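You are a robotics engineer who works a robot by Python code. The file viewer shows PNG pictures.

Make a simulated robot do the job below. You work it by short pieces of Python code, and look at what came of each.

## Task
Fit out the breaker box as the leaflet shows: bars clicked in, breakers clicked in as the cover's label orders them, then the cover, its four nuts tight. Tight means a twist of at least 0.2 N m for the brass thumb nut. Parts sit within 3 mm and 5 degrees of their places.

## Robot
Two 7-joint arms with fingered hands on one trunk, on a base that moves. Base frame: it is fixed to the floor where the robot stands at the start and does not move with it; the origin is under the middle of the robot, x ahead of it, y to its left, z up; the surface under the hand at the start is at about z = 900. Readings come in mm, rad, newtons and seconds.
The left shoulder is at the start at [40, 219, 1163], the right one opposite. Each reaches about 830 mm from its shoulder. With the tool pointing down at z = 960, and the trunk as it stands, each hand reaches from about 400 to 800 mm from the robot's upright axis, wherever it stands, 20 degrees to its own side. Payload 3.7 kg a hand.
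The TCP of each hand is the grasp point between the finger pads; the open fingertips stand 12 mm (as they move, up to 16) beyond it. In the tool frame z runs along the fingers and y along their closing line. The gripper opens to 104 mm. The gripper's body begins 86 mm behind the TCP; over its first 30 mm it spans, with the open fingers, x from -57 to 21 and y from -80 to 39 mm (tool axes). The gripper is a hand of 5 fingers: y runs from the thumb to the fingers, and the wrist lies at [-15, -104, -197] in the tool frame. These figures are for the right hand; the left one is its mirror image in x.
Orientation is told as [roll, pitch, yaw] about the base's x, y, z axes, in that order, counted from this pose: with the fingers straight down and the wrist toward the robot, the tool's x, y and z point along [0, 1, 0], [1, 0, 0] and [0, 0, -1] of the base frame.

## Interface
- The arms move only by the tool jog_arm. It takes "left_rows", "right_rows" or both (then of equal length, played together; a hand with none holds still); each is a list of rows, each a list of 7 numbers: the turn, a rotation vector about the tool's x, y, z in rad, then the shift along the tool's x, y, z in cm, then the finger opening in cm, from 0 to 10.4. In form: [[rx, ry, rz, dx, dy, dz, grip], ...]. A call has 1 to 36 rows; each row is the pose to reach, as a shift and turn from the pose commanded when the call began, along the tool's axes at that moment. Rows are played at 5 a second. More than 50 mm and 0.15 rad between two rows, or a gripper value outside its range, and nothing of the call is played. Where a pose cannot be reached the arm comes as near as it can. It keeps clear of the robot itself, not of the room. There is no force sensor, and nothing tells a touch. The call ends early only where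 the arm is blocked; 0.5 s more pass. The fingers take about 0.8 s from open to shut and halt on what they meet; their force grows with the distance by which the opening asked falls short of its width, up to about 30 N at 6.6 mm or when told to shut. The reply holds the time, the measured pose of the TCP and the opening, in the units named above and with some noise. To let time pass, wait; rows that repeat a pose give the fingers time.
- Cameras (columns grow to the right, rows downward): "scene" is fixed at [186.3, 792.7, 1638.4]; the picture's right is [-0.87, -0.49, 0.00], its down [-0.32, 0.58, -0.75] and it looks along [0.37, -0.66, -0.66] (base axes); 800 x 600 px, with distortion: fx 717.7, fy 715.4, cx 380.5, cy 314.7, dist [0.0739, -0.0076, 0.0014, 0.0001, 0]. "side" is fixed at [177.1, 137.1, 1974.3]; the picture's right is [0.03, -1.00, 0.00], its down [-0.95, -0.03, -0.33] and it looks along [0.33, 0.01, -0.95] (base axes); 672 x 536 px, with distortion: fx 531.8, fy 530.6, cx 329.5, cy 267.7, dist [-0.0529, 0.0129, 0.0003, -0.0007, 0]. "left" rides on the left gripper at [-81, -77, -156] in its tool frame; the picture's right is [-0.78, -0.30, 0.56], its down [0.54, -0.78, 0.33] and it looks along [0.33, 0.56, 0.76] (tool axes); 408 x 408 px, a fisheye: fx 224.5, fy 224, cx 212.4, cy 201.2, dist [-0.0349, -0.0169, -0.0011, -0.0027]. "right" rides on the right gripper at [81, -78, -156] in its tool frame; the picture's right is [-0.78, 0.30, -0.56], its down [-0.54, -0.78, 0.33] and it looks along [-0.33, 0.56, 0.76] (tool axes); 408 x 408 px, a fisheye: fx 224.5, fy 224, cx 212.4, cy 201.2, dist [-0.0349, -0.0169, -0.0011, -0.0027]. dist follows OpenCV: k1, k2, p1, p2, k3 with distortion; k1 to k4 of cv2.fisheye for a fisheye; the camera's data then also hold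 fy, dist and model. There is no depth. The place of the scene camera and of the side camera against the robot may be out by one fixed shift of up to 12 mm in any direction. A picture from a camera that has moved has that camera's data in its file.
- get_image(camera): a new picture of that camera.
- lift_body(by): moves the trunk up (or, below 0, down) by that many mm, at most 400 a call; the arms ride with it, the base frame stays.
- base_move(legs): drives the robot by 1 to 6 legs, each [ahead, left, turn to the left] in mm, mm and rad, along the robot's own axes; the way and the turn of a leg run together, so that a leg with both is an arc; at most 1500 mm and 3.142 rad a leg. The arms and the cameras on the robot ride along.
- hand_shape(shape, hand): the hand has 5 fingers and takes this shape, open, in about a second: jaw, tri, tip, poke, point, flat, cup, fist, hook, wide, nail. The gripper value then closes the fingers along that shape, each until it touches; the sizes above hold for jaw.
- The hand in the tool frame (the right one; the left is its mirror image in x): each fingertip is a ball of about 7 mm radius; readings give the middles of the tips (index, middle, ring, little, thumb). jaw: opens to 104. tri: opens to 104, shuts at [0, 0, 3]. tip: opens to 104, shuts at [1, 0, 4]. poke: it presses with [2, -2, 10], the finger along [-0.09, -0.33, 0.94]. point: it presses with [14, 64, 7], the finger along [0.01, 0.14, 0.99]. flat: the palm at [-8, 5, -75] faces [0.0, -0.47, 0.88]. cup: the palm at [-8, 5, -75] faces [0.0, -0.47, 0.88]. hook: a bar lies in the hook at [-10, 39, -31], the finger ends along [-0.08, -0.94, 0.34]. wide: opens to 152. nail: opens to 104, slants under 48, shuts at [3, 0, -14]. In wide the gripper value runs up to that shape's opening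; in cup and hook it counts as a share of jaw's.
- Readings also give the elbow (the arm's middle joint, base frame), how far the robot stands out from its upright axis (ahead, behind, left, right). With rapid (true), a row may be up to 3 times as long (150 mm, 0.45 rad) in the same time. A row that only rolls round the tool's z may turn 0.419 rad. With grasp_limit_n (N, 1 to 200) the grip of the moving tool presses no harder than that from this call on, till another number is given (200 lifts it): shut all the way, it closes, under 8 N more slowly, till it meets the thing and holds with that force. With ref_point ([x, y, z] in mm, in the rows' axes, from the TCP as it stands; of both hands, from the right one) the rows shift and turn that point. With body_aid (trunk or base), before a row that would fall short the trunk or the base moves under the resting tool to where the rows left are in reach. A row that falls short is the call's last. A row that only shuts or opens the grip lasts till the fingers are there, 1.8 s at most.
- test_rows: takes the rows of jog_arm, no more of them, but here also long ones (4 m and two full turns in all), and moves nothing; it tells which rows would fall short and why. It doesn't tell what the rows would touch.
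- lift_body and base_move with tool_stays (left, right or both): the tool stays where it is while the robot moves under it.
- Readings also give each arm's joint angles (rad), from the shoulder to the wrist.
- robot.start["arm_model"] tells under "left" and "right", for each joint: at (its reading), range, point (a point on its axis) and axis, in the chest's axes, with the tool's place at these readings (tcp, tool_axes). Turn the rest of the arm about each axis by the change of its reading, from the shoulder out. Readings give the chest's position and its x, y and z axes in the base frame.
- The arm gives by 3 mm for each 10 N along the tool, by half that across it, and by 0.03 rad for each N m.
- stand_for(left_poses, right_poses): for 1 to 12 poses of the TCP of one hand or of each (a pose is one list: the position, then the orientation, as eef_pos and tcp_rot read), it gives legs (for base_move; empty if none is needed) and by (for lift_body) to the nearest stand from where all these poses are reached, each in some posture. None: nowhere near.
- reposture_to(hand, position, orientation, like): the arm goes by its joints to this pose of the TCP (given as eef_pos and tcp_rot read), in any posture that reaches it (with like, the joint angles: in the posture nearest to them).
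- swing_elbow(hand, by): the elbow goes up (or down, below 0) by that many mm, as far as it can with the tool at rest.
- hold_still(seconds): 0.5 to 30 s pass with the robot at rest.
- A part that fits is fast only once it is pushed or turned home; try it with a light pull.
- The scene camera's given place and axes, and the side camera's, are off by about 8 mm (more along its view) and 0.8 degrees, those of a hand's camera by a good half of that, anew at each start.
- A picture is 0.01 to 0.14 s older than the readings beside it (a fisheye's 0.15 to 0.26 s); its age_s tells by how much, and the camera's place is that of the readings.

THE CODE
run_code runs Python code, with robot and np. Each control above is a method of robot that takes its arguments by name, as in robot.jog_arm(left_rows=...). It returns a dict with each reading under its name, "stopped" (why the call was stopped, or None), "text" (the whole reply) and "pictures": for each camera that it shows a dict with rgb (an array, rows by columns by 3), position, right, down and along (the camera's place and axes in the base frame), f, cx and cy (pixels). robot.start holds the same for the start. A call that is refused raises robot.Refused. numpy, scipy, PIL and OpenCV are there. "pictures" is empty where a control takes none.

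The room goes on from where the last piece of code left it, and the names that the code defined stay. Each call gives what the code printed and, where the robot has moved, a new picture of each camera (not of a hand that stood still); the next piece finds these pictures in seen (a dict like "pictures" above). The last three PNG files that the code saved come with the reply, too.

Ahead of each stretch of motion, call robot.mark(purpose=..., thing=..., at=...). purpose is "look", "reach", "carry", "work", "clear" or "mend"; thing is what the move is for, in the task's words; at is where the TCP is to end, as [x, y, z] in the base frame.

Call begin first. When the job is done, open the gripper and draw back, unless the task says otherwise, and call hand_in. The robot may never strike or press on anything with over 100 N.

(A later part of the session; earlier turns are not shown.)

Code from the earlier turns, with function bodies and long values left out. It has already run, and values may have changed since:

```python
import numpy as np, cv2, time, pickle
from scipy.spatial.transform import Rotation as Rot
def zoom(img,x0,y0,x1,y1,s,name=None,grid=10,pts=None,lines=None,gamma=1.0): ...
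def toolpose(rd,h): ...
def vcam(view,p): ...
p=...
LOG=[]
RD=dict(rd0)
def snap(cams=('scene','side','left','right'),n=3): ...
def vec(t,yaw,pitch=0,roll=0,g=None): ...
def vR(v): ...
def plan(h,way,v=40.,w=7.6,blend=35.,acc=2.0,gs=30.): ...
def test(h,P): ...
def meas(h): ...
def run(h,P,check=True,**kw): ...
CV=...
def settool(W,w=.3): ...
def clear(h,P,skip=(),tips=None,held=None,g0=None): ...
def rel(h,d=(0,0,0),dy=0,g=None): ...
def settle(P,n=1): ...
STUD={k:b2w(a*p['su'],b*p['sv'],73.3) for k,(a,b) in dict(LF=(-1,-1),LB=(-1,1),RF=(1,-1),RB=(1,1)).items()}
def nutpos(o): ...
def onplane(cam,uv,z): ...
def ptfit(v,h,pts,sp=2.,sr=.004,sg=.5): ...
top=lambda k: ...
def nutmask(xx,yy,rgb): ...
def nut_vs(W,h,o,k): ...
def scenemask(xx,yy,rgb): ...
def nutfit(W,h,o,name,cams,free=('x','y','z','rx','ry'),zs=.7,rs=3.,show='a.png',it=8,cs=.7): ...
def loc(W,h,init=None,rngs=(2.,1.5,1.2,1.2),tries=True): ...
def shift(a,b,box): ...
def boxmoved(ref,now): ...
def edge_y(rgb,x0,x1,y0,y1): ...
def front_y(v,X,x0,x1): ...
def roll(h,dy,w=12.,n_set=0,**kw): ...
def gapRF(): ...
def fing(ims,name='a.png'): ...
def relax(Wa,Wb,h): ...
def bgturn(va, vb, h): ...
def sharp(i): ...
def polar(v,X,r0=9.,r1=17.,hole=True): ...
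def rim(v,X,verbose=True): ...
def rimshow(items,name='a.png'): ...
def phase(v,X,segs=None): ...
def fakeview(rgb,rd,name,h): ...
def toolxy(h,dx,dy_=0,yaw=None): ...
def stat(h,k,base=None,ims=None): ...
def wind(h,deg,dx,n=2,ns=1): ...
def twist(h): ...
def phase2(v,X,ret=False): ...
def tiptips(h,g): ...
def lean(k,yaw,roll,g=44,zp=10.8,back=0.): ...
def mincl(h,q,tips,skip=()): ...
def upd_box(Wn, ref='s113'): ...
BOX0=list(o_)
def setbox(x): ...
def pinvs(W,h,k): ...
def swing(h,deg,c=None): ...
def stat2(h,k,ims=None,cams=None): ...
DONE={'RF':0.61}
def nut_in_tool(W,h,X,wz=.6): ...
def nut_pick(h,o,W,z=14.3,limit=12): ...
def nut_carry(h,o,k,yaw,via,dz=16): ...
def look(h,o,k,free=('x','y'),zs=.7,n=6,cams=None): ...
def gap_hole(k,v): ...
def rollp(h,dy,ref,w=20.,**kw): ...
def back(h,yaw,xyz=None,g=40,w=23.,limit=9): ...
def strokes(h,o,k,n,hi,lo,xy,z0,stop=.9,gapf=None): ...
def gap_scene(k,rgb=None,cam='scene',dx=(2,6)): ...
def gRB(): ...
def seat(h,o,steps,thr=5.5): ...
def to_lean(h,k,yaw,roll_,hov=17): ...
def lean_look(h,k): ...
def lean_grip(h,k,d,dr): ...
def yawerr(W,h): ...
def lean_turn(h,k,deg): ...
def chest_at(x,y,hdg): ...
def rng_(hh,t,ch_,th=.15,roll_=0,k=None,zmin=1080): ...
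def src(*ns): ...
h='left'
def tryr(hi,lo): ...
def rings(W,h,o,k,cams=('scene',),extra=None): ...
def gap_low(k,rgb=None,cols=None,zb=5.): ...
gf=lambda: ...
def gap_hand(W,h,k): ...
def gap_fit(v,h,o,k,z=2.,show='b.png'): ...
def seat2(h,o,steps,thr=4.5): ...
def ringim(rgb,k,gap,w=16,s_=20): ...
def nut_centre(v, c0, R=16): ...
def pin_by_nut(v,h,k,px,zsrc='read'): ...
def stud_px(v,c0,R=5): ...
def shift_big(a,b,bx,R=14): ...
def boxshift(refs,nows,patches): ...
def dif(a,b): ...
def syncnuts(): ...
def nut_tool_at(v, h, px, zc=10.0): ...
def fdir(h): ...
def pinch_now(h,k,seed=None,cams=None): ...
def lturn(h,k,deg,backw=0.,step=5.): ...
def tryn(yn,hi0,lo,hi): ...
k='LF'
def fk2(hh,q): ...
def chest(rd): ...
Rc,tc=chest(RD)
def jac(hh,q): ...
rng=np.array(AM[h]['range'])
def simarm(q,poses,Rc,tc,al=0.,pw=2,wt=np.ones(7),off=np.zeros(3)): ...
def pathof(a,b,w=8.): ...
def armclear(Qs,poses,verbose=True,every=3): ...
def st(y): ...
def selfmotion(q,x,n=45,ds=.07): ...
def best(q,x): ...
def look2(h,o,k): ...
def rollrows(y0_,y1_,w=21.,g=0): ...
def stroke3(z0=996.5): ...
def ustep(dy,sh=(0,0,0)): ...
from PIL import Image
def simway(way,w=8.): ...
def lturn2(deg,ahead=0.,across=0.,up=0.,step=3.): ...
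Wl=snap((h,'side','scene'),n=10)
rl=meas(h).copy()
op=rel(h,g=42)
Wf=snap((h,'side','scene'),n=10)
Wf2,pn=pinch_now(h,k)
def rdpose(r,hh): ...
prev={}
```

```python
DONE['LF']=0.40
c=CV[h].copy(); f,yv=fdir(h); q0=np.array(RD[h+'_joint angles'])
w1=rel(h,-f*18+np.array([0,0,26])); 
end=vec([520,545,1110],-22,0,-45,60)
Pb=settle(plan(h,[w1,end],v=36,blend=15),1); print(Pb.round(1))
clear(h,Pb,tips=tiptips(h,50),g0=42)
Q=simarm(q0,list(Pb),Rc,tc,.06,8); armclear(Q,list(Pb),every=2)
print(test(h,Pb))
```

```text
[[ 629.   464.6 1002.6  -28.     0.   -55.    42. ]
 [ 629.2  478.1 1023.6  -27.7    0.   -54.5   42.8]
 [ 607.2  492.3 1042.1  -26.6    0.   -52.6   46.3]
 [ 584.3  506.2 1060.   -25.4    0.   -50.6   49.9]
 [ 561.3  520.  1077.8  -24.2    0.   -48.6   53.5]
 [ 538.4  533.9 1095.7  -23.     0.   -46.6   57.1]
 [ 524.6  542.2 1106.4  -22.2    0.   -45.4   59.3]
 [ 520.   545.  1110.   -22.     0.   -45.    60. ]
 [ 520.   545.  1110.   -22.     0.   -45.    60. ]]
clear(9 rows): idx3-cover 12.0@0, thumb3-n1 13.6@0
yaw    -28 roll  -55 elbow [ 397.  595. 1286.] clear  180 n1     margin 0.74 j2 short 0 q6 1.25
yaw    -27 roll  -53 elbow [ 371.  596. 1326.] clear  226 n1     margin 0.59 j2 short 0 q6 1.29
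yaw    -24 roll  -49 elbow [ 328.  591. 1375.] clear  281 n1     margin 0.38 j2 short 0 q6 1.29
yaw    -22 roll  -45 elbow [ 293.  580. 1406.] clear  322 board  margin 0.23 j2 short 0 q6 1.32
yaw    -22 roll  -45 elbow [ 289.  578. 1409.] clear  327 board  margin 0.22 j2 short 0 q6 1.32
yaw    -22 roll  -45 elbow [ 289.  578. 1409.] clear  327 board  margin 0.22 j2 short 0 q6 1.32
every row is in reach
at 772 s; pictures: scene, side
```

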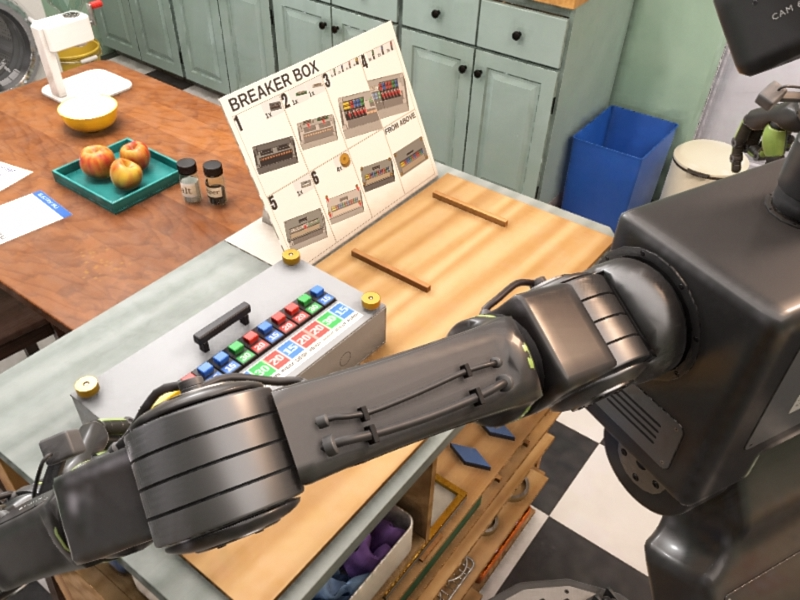

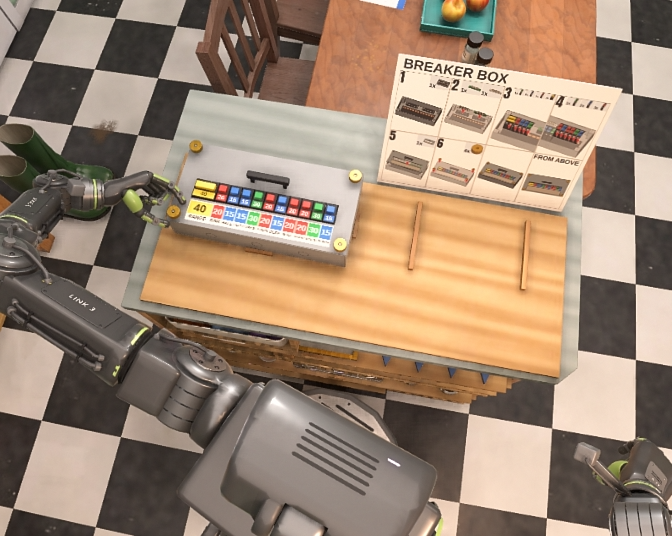

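```python
v=Wf2[h]; cam=vcam(v,p); px=stud_px(v,np.array([209.5,233.7]),R=4)
Xt=onplane(cam,px,STUD[k][2]+15.1)
an=np.radians(2.8+np.arange(13)*30); ring=lambda z,r:cam.proj(np.c_[Xt[0]+r*np.cos(an),Xt[1]+r*np.sin(an),np.full(13,z)])
z0=STUD[k][2]
im1=zoom(v['rgb'],184,210,236,262,14,None,gamma=.6); im2=zoom(v['rgb'],184,210,236,262,14,None,gamma=.6,lines=[(ring(z0+15.1,13),(0,255,255)),(ring(z0+.1,13),(255,0,0))])
Image.fromarray(np.hstack([im1,im2])).save('a.png')
camS=np.array([186.3,792.7,1638.4])
def segd(a,b,c_,d_):
    s=np.linspace(0,1,40)[:,None]; A=a+(b-a)*s; B=c_+(d_-c_)*s; return np.linalg.norm(A[:,None]-B[None],axis=2).min()
for e in ([520,545,1110,-22,-45],[480,600,1040,-22,-50],[430,620,1040,-15,-50],[380,640,1040,-15,-50],[520,640,1030,-20,-55],[400,580,1010,-10,-55]):
    end=vec(e[:3],e[3],0,e[4],60); Pb=settle(plan(h,[w1,end],v=36,blend=15),1); Q=simarm(q0,list(Pb),Rc,tc,.06,8); x=Q[-1]
    R_,t_,pts,axs=fk2(h,x[:7]); sh,el,wr=[Rc@pts[i]+tc for i in(1,3,5)]
    print(e,'elbow',el.round(0),'margin %.2f'%np.minimum(x[:7]-rng[:,0],rng[:,1]-x[:7]).min(),'q6 %.2f'%x[5],'line-of-sight',{kk:round(min(segd(camS,STUD[kk],sh,el),segd(camS,STUD[kk],el,wr),segd(camS,STUD[kk],wr,end[:3]))) for kk in STUD},'arm clear %.0f'%armclear(Q,list(Pb),verbose=False))
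```

```text
[520, 545, 1110, -22, -45] elbow [ 289.  578. 1409.] margin 0.22 q6 1.32 line-of-sight {'LF': 15, 'LB': 65, 'RF': 26, 'RB': 62} arm clear 180
[480, 600, 1040, -22, -50] elbow [ 326.  603. 1350.] margin 0.45 q6 1.54 line-of-sight {'LF': 46, 'LB': 98, 'RF': 60, 'RB': 90} arm clear 180
[430, 620, 1040, -15, -50] elbow [ 297.  605. 1360.] margin 0.37 q6 1.55 line-of-sight {'LF': 73, 'LB': 120, 'RF': 67, 'RB': 97} arm clear 180
[380, 640, 1040, -15, -50] elbow [ 279.  610. 1354.] margin 0.21 q6 1.64 line-of-sight {'LF': 93, 'LB': 137, 'RF': 82, 'RB': 113} arm clear 180
[520, 640, 1030, -20, -55] elbow [ 375.  606. 1281.] margin 0.20 q6 1.81 line-of-sight {'LF': 42, 'LB': 102, 'RF': 78, 'RB': 121} arm clear 180
[400, 580, 1010, -10, -55] elbow [ 293.  608. 1356.] margin 0.24 q6 1.48 line-of-sight {'LF': 86, 'LB': 128, 'RF': 73, 'RB': 103} arm clear 180
at 772 s; pictures: a.png
```

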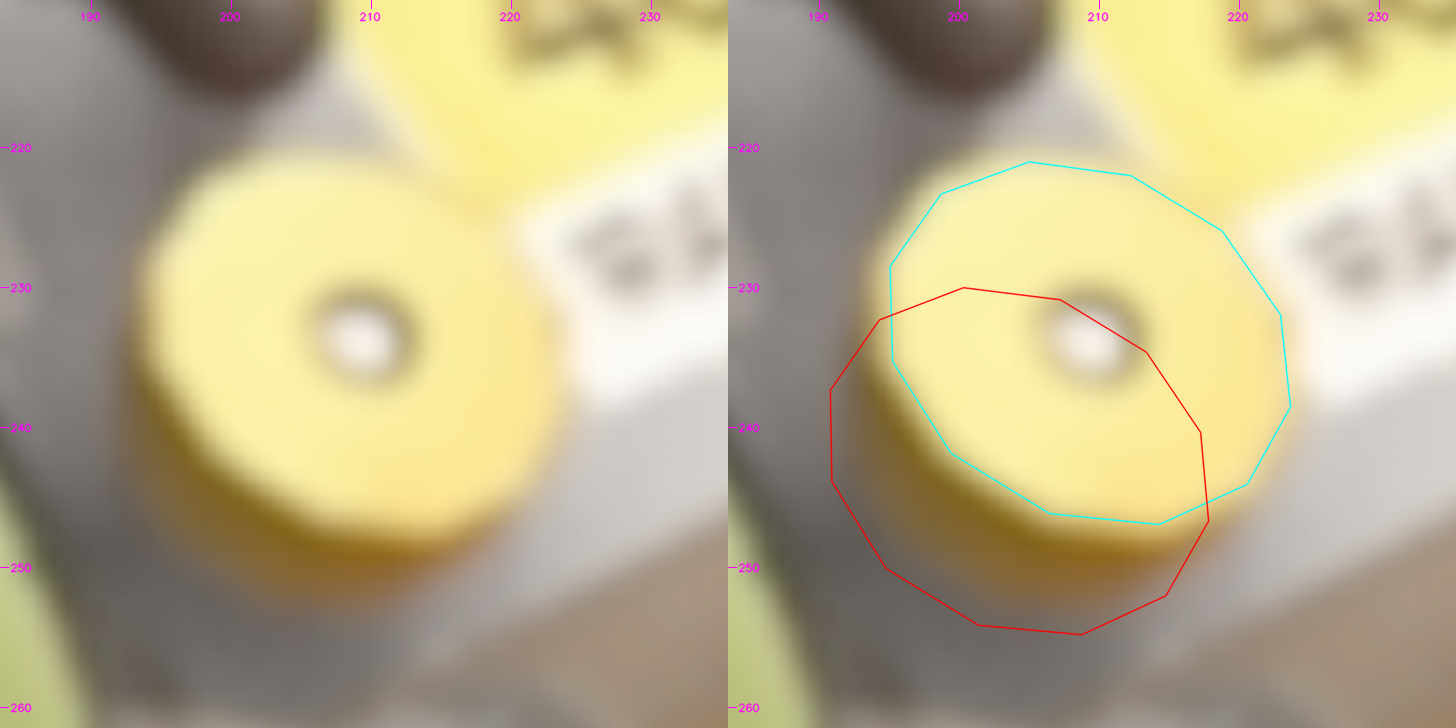

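```python
end=vec([425,605,1050],-15,0,-50,60); w1=rel(h,-f*16+np.array([0,0,30]))
Pb=settle(plan(h,[w1,end],v=36,blend=15),1); print(Pb.round(1))
clear(h,Pb,tips=tiptips(h,46),g0=42)
t_=test(h,Pb); print(t_); assert 'every row' in t_
robot.mark(purpose='clear',thing='breaker box',at=[425.,605.,1050.])
run(h,Pb); print(RD[h+'_joint angles'],RD[h+'_elbow'])
```

```text
[[ 628.7  464.1 1003.9  -28.     0.   -55.    42. ]
 [ 625.7  478.7 1025.1  -27.5    0.   -54.8   42.7]
 [ 596.4  497.4 1029.2  -25.7    0.   -54.1   45.2]
 [ 566.8  516.  1032.8  -23.8    0.   -53.4   47.8]
 [ 537.3  534.5 1036.4  -22.     0.   -52.7   50.3]
 [ 507.7  553.1 1039.9  -20.1    0.   -52.    52.9]
 [ 478.2  571.6 1043.5  -18.3    0.   -51.3   55.4]
 [ 448.6  590.2 1047.1  -16.5    0.   -50.6   58. ]
 [ 430.9  601.3 1049.3  -15.4    0.   -50.1   59.5]
 [ 425.   605.  1050.   -15.     0.   -50.    60. ]
 [ 425.   605.  1050.   -15.     0.   -50.    60. ]]
clear(11 rows): idx3-n1 10.7@0, thumb3-n1 12.0@0
every row is in reach
t 775.0 left 11 rows; cmd [ 425.  605. 1050.  -15.    0.  -50.   60.] err [ 2.5   0.5  -0.2   0.05 -0.34 -0.13] grip 59.9 trunk 1228.5
["left joints allow a turn about the tool's z of: [0.873, -1.92]"]
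[0.688, 2.293, -2.114, 1.457, 0.452, 1.471, 1.696] [274.9, 603.3, 1373.9]
at 775 s; pictures: scene, left, side
```

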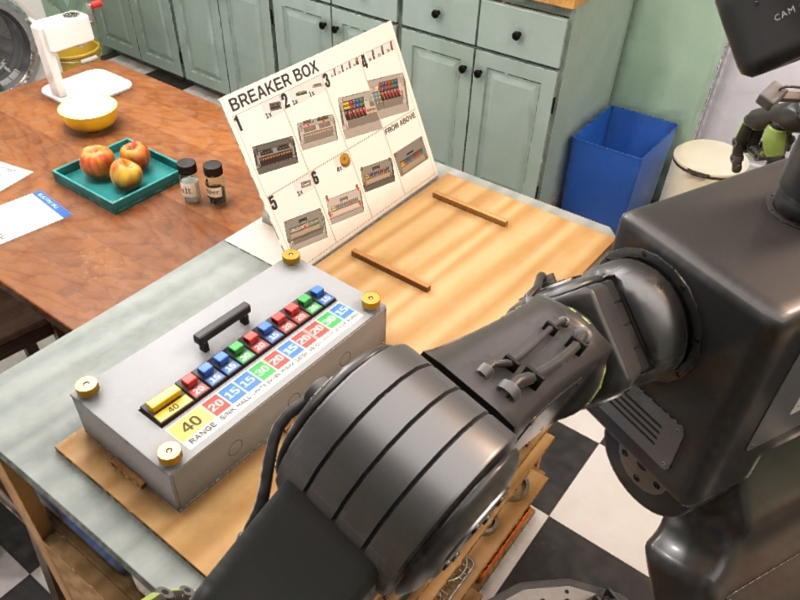

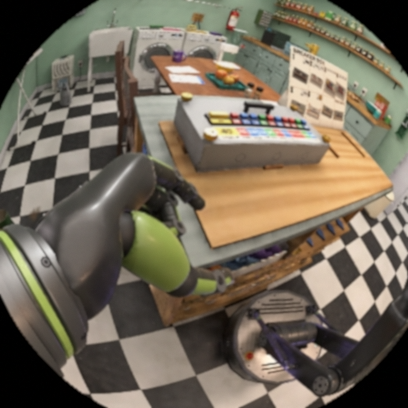

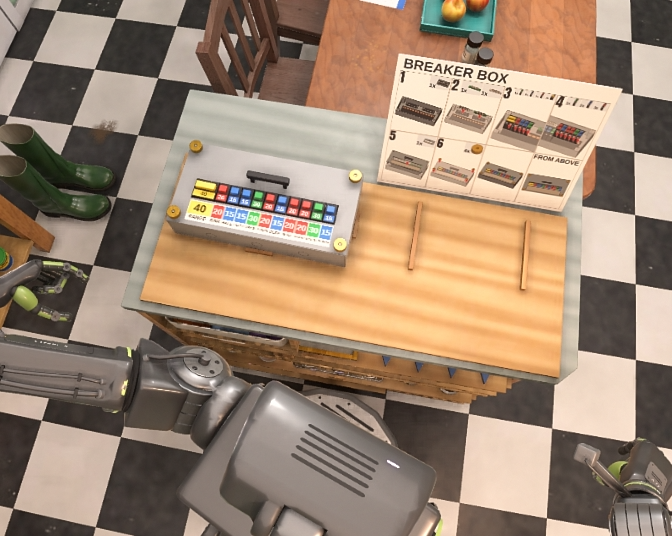

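```python
WF=snap(('scene','side','left'),n=12)
sc=WF['scene']['rgb']; sd=WF['side']['rgb']
zoom(sc,55,235,405,520,4,'a.png',gamma=1.15)
b1=zoom(sd,155,130,375,275,7,None,gamma=1.1); Image.fromarray(b1).save('b.png')
s0=robot.start['pictures']
Image.fromarray(np.vstack([np.hstack([s0['scene']['rgb'],sc]),np.hstack([np.pad(s0['side']['rgb'],((0,0),(0,128),(0,0))),np.pad(sd,((0,0),(0,128),(0,0)))])])).save('c.png')
for kk in STUD:
    try: print(kk,gap_scene(kk,rgb=sc,dx=(-3,4)))
    except Exception as e: print(kk,'err',e)
print(DONE,RD['left_grip_width'],RD['right_grip_width'])
```

```text
s234
LF (0.79, [0.4, 0.4, 0.5, 0.8, 1.3, 1.1, 0.8])
LB (0.68, [0.7, 0.7, 0.6, 0.5, 0.7, 0.7, 0.7])
RF (-0.0, [-0.4, -0.1, 0.0, 0.1, 0.0, -0.2, -0.0])
RB (0.23, [0.5, 0.4, 0.2, 0.0, 0.2, 0.4, 0.2])
{'RF': 0.61, 'RB': 0.42, 'LB': np.float64(0.4), 'LF': 0.4} 59.9 44.0
at 775 s; pictures: a.png, b.png, c.png
```

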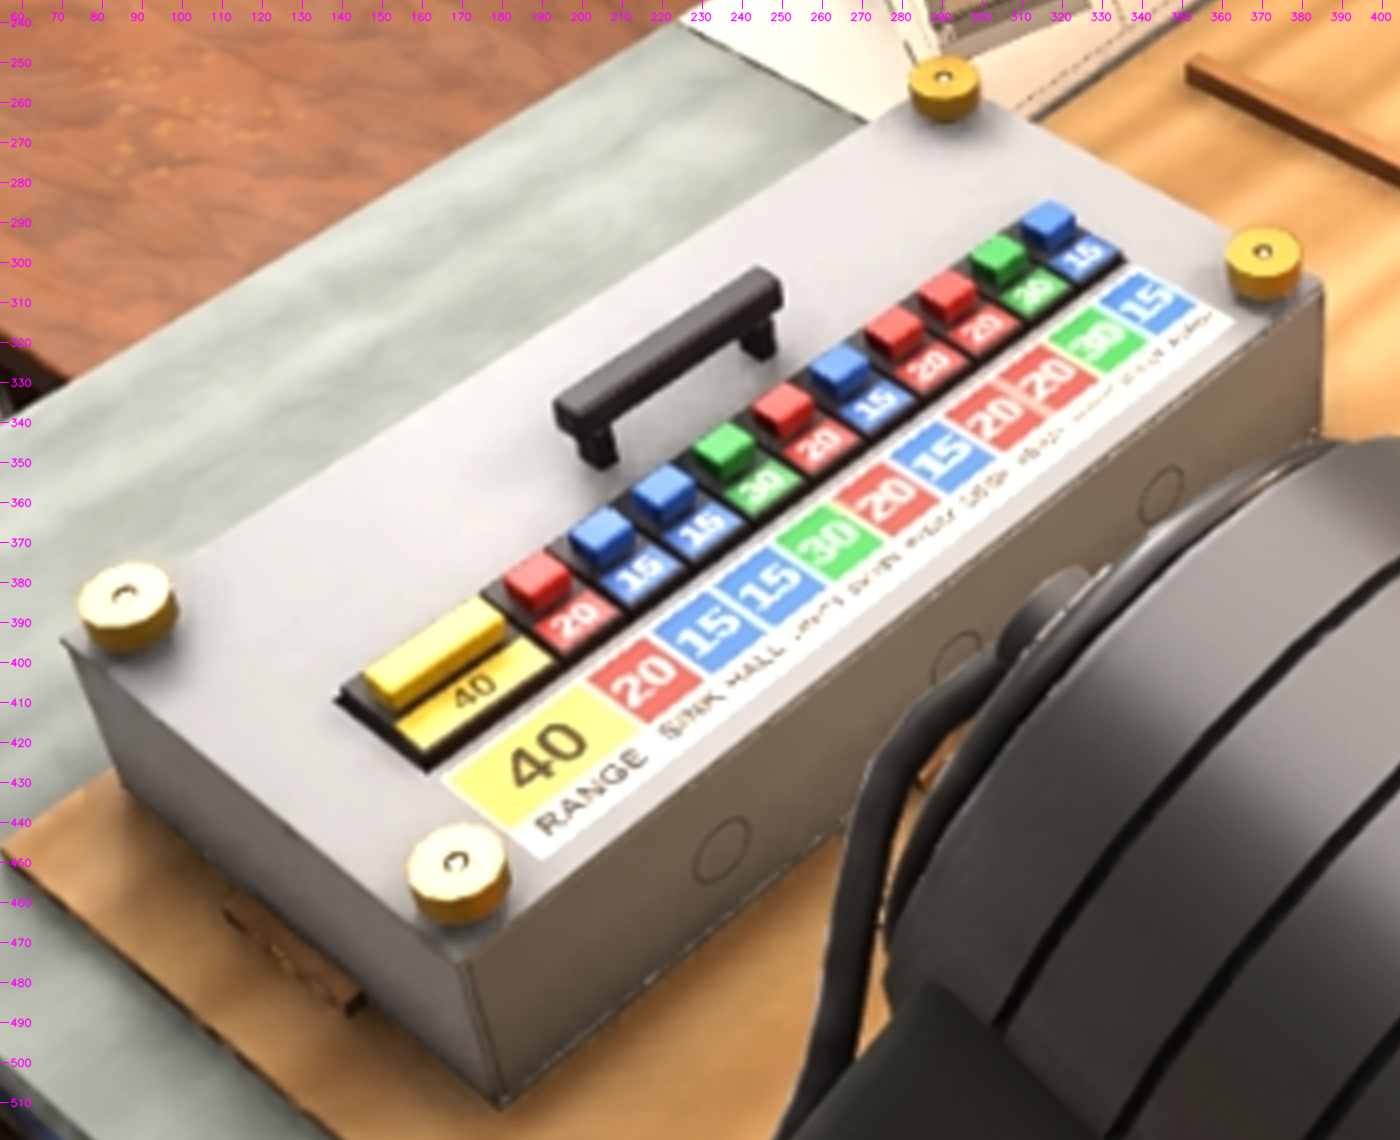

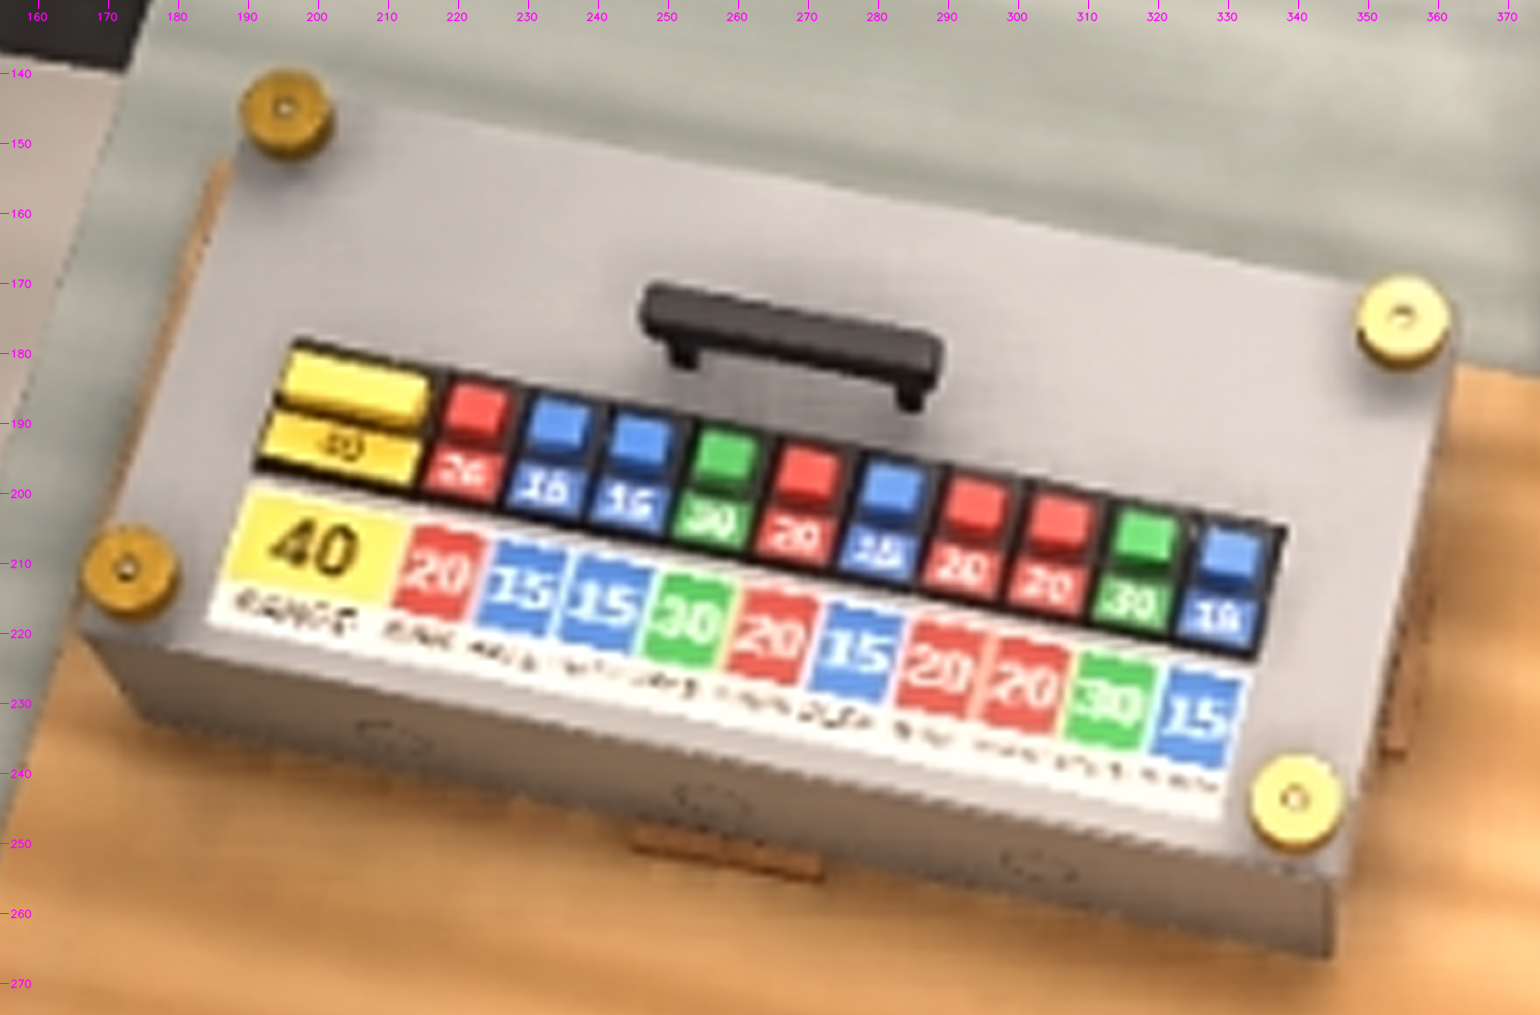

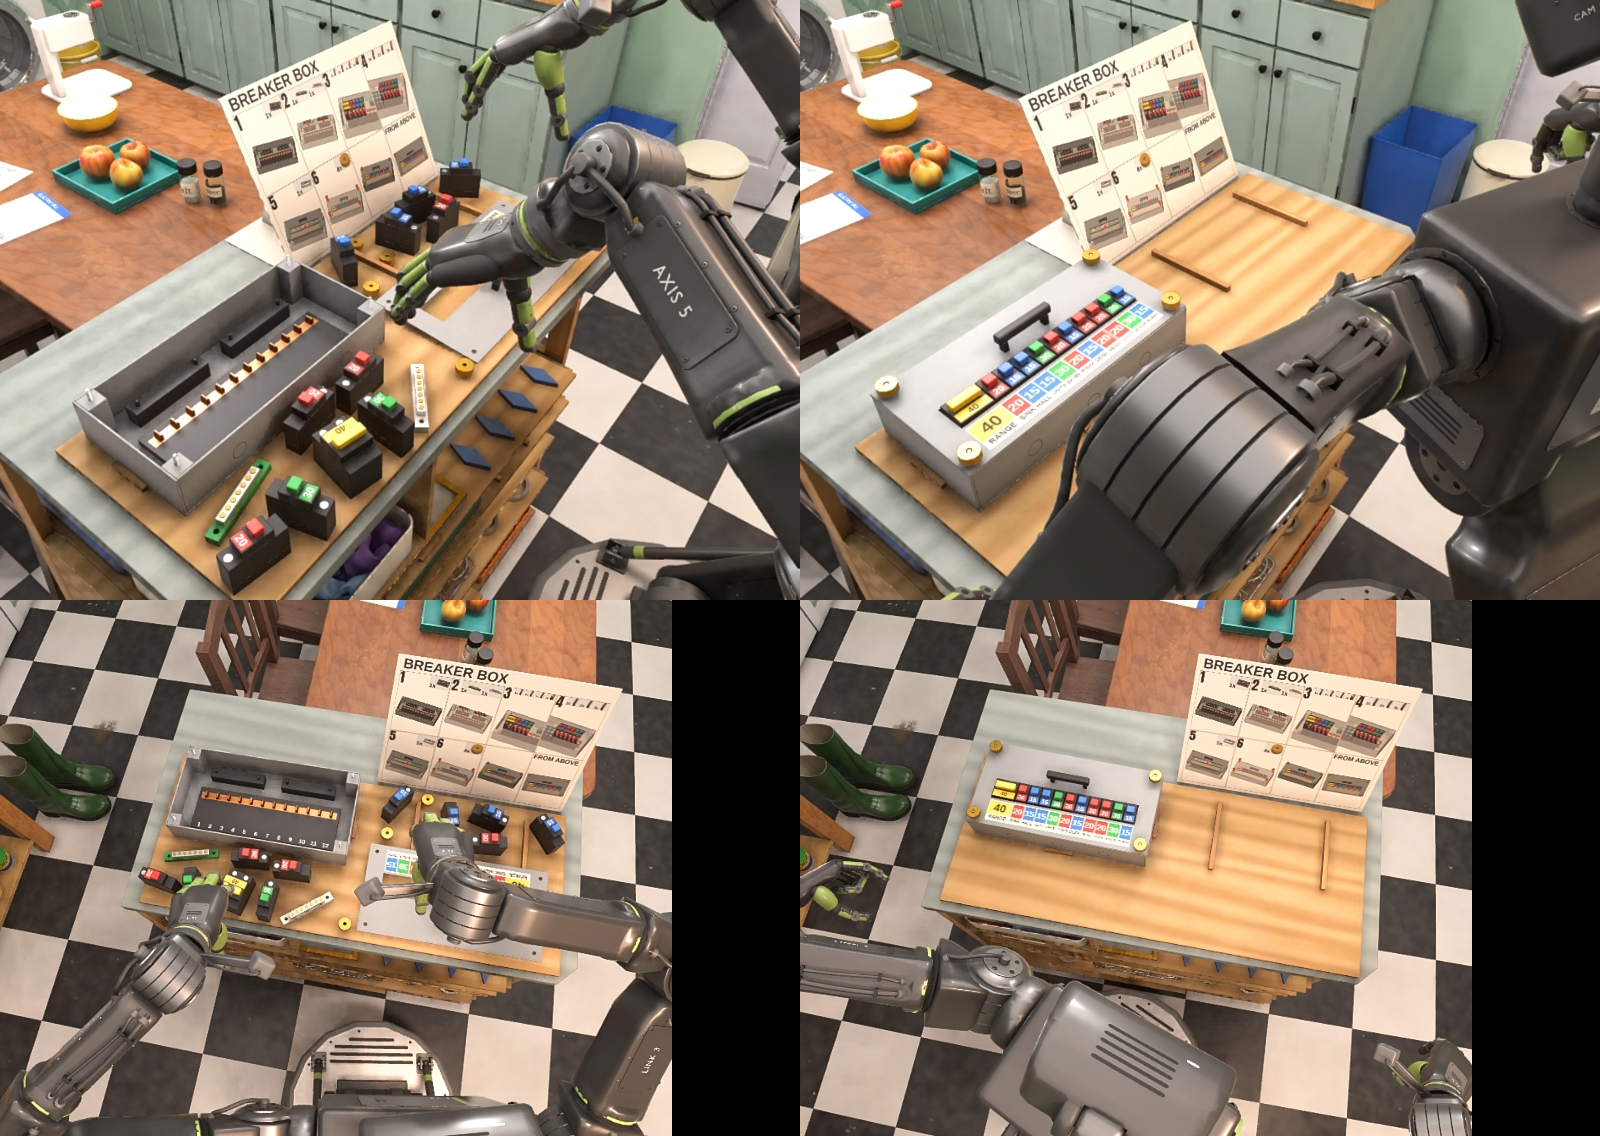

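```python
def topcen(v,X,Rm=6.5):
    cam=vcam(v,p); c=cam.proj(X); im=v['rgb'].astype(float)
    for it in range(3):
        x,y=np.round(c).astype(int); R=int(np.ceil(Rm/np.linalg.norm(X-cam.pos)*cam.fx)); s_=im[y-R:y+R+1,x-R:x+R+1]; yy,xx=np.mgrid[y-R:y+R+1,x-R:x+R+1]
        m=np.hypot(xx-c[0],yy-c[1])<=R; ref=np.median(s_[m&(np.hypot(xx-c[0],yy-c[1])>R-1.3)],0); w=np.linalg.norm(s_[...,:2]-ref[:2],axis=2)*m; w=np.maximum(w-.25*w.max(),0)
        c=np.array([(xx*w).sum(),(yy*w).sum()])/w.sum()
    return cam,c
for kk in STUD:
    A=np.zeros((3,3)); b=np.zeros(3)
    for cn in ('scene','side'):
        cam,c_=topcen(WF[cn],STUD[kk]+[0,0,15.2]); d=cam.ray(np.array([c_]))[0]; M=np.eye(3)-np.outer(d,d); A+=M; b+=M@cam.pos
    X=np.linalg.solve(A,b); print(kk,'nut top above cover %.1f'%(X[2]-STUD[kk][2]),'xy off',(X-STUD[kk])[:2].round(1))
print('box since start (x,y,deg)',(np.array([p['box.x'],p['box.y'],p['box.a']])-np.array(BOX0)).round(3))
ims=[]
for kk in STUD:
    x,y=np.round(vcam(WF['scene'],p).proj(STUD[kk]+[0,0,9])).astype(int); ims.append(zoom(sc,x-20,y-20,x+20,y+20,10,None,gamma=1.4))
Image.fromarray(np.hstack(ims)).save('a.png')
```

```text
LF nut top above cover 16.2 xy off [ 0.6 -0. ]
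LB nut top above cover 17.3 xy off [ 0.7 -0. ]
RF nut top above cover 16.4 xy off [0.9 0.6]
RB nut top above cover 16.4 xy off [ 1.  -0.5]
box since start (x,y,deg) [ 1.2  -2.36 -0.03]
at 775 s; pictures: a.png
```

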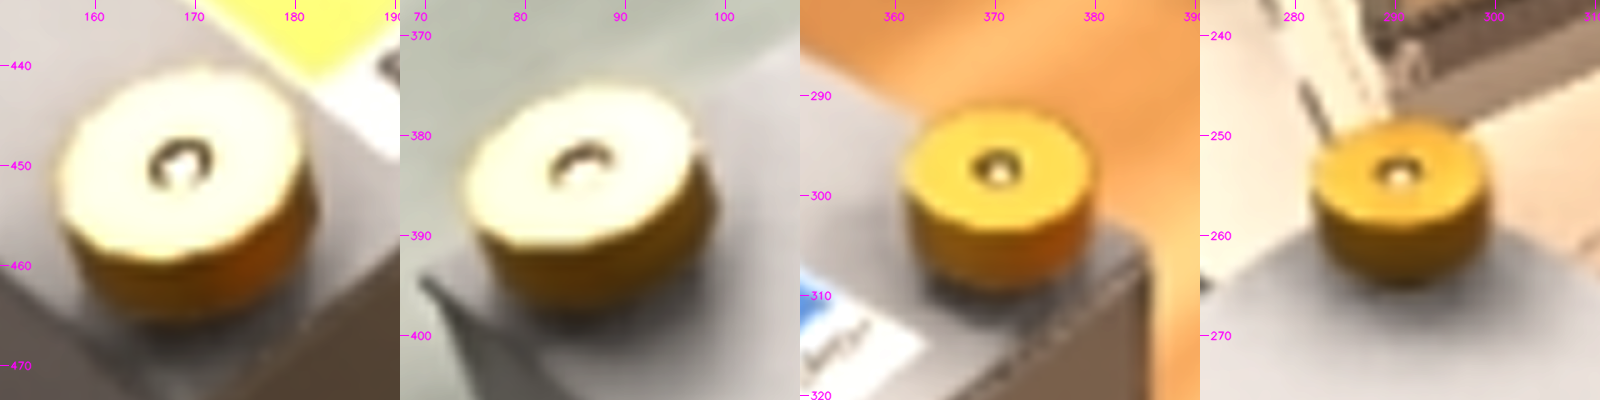

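Request:
hand_in()

```text
Handed in.
```

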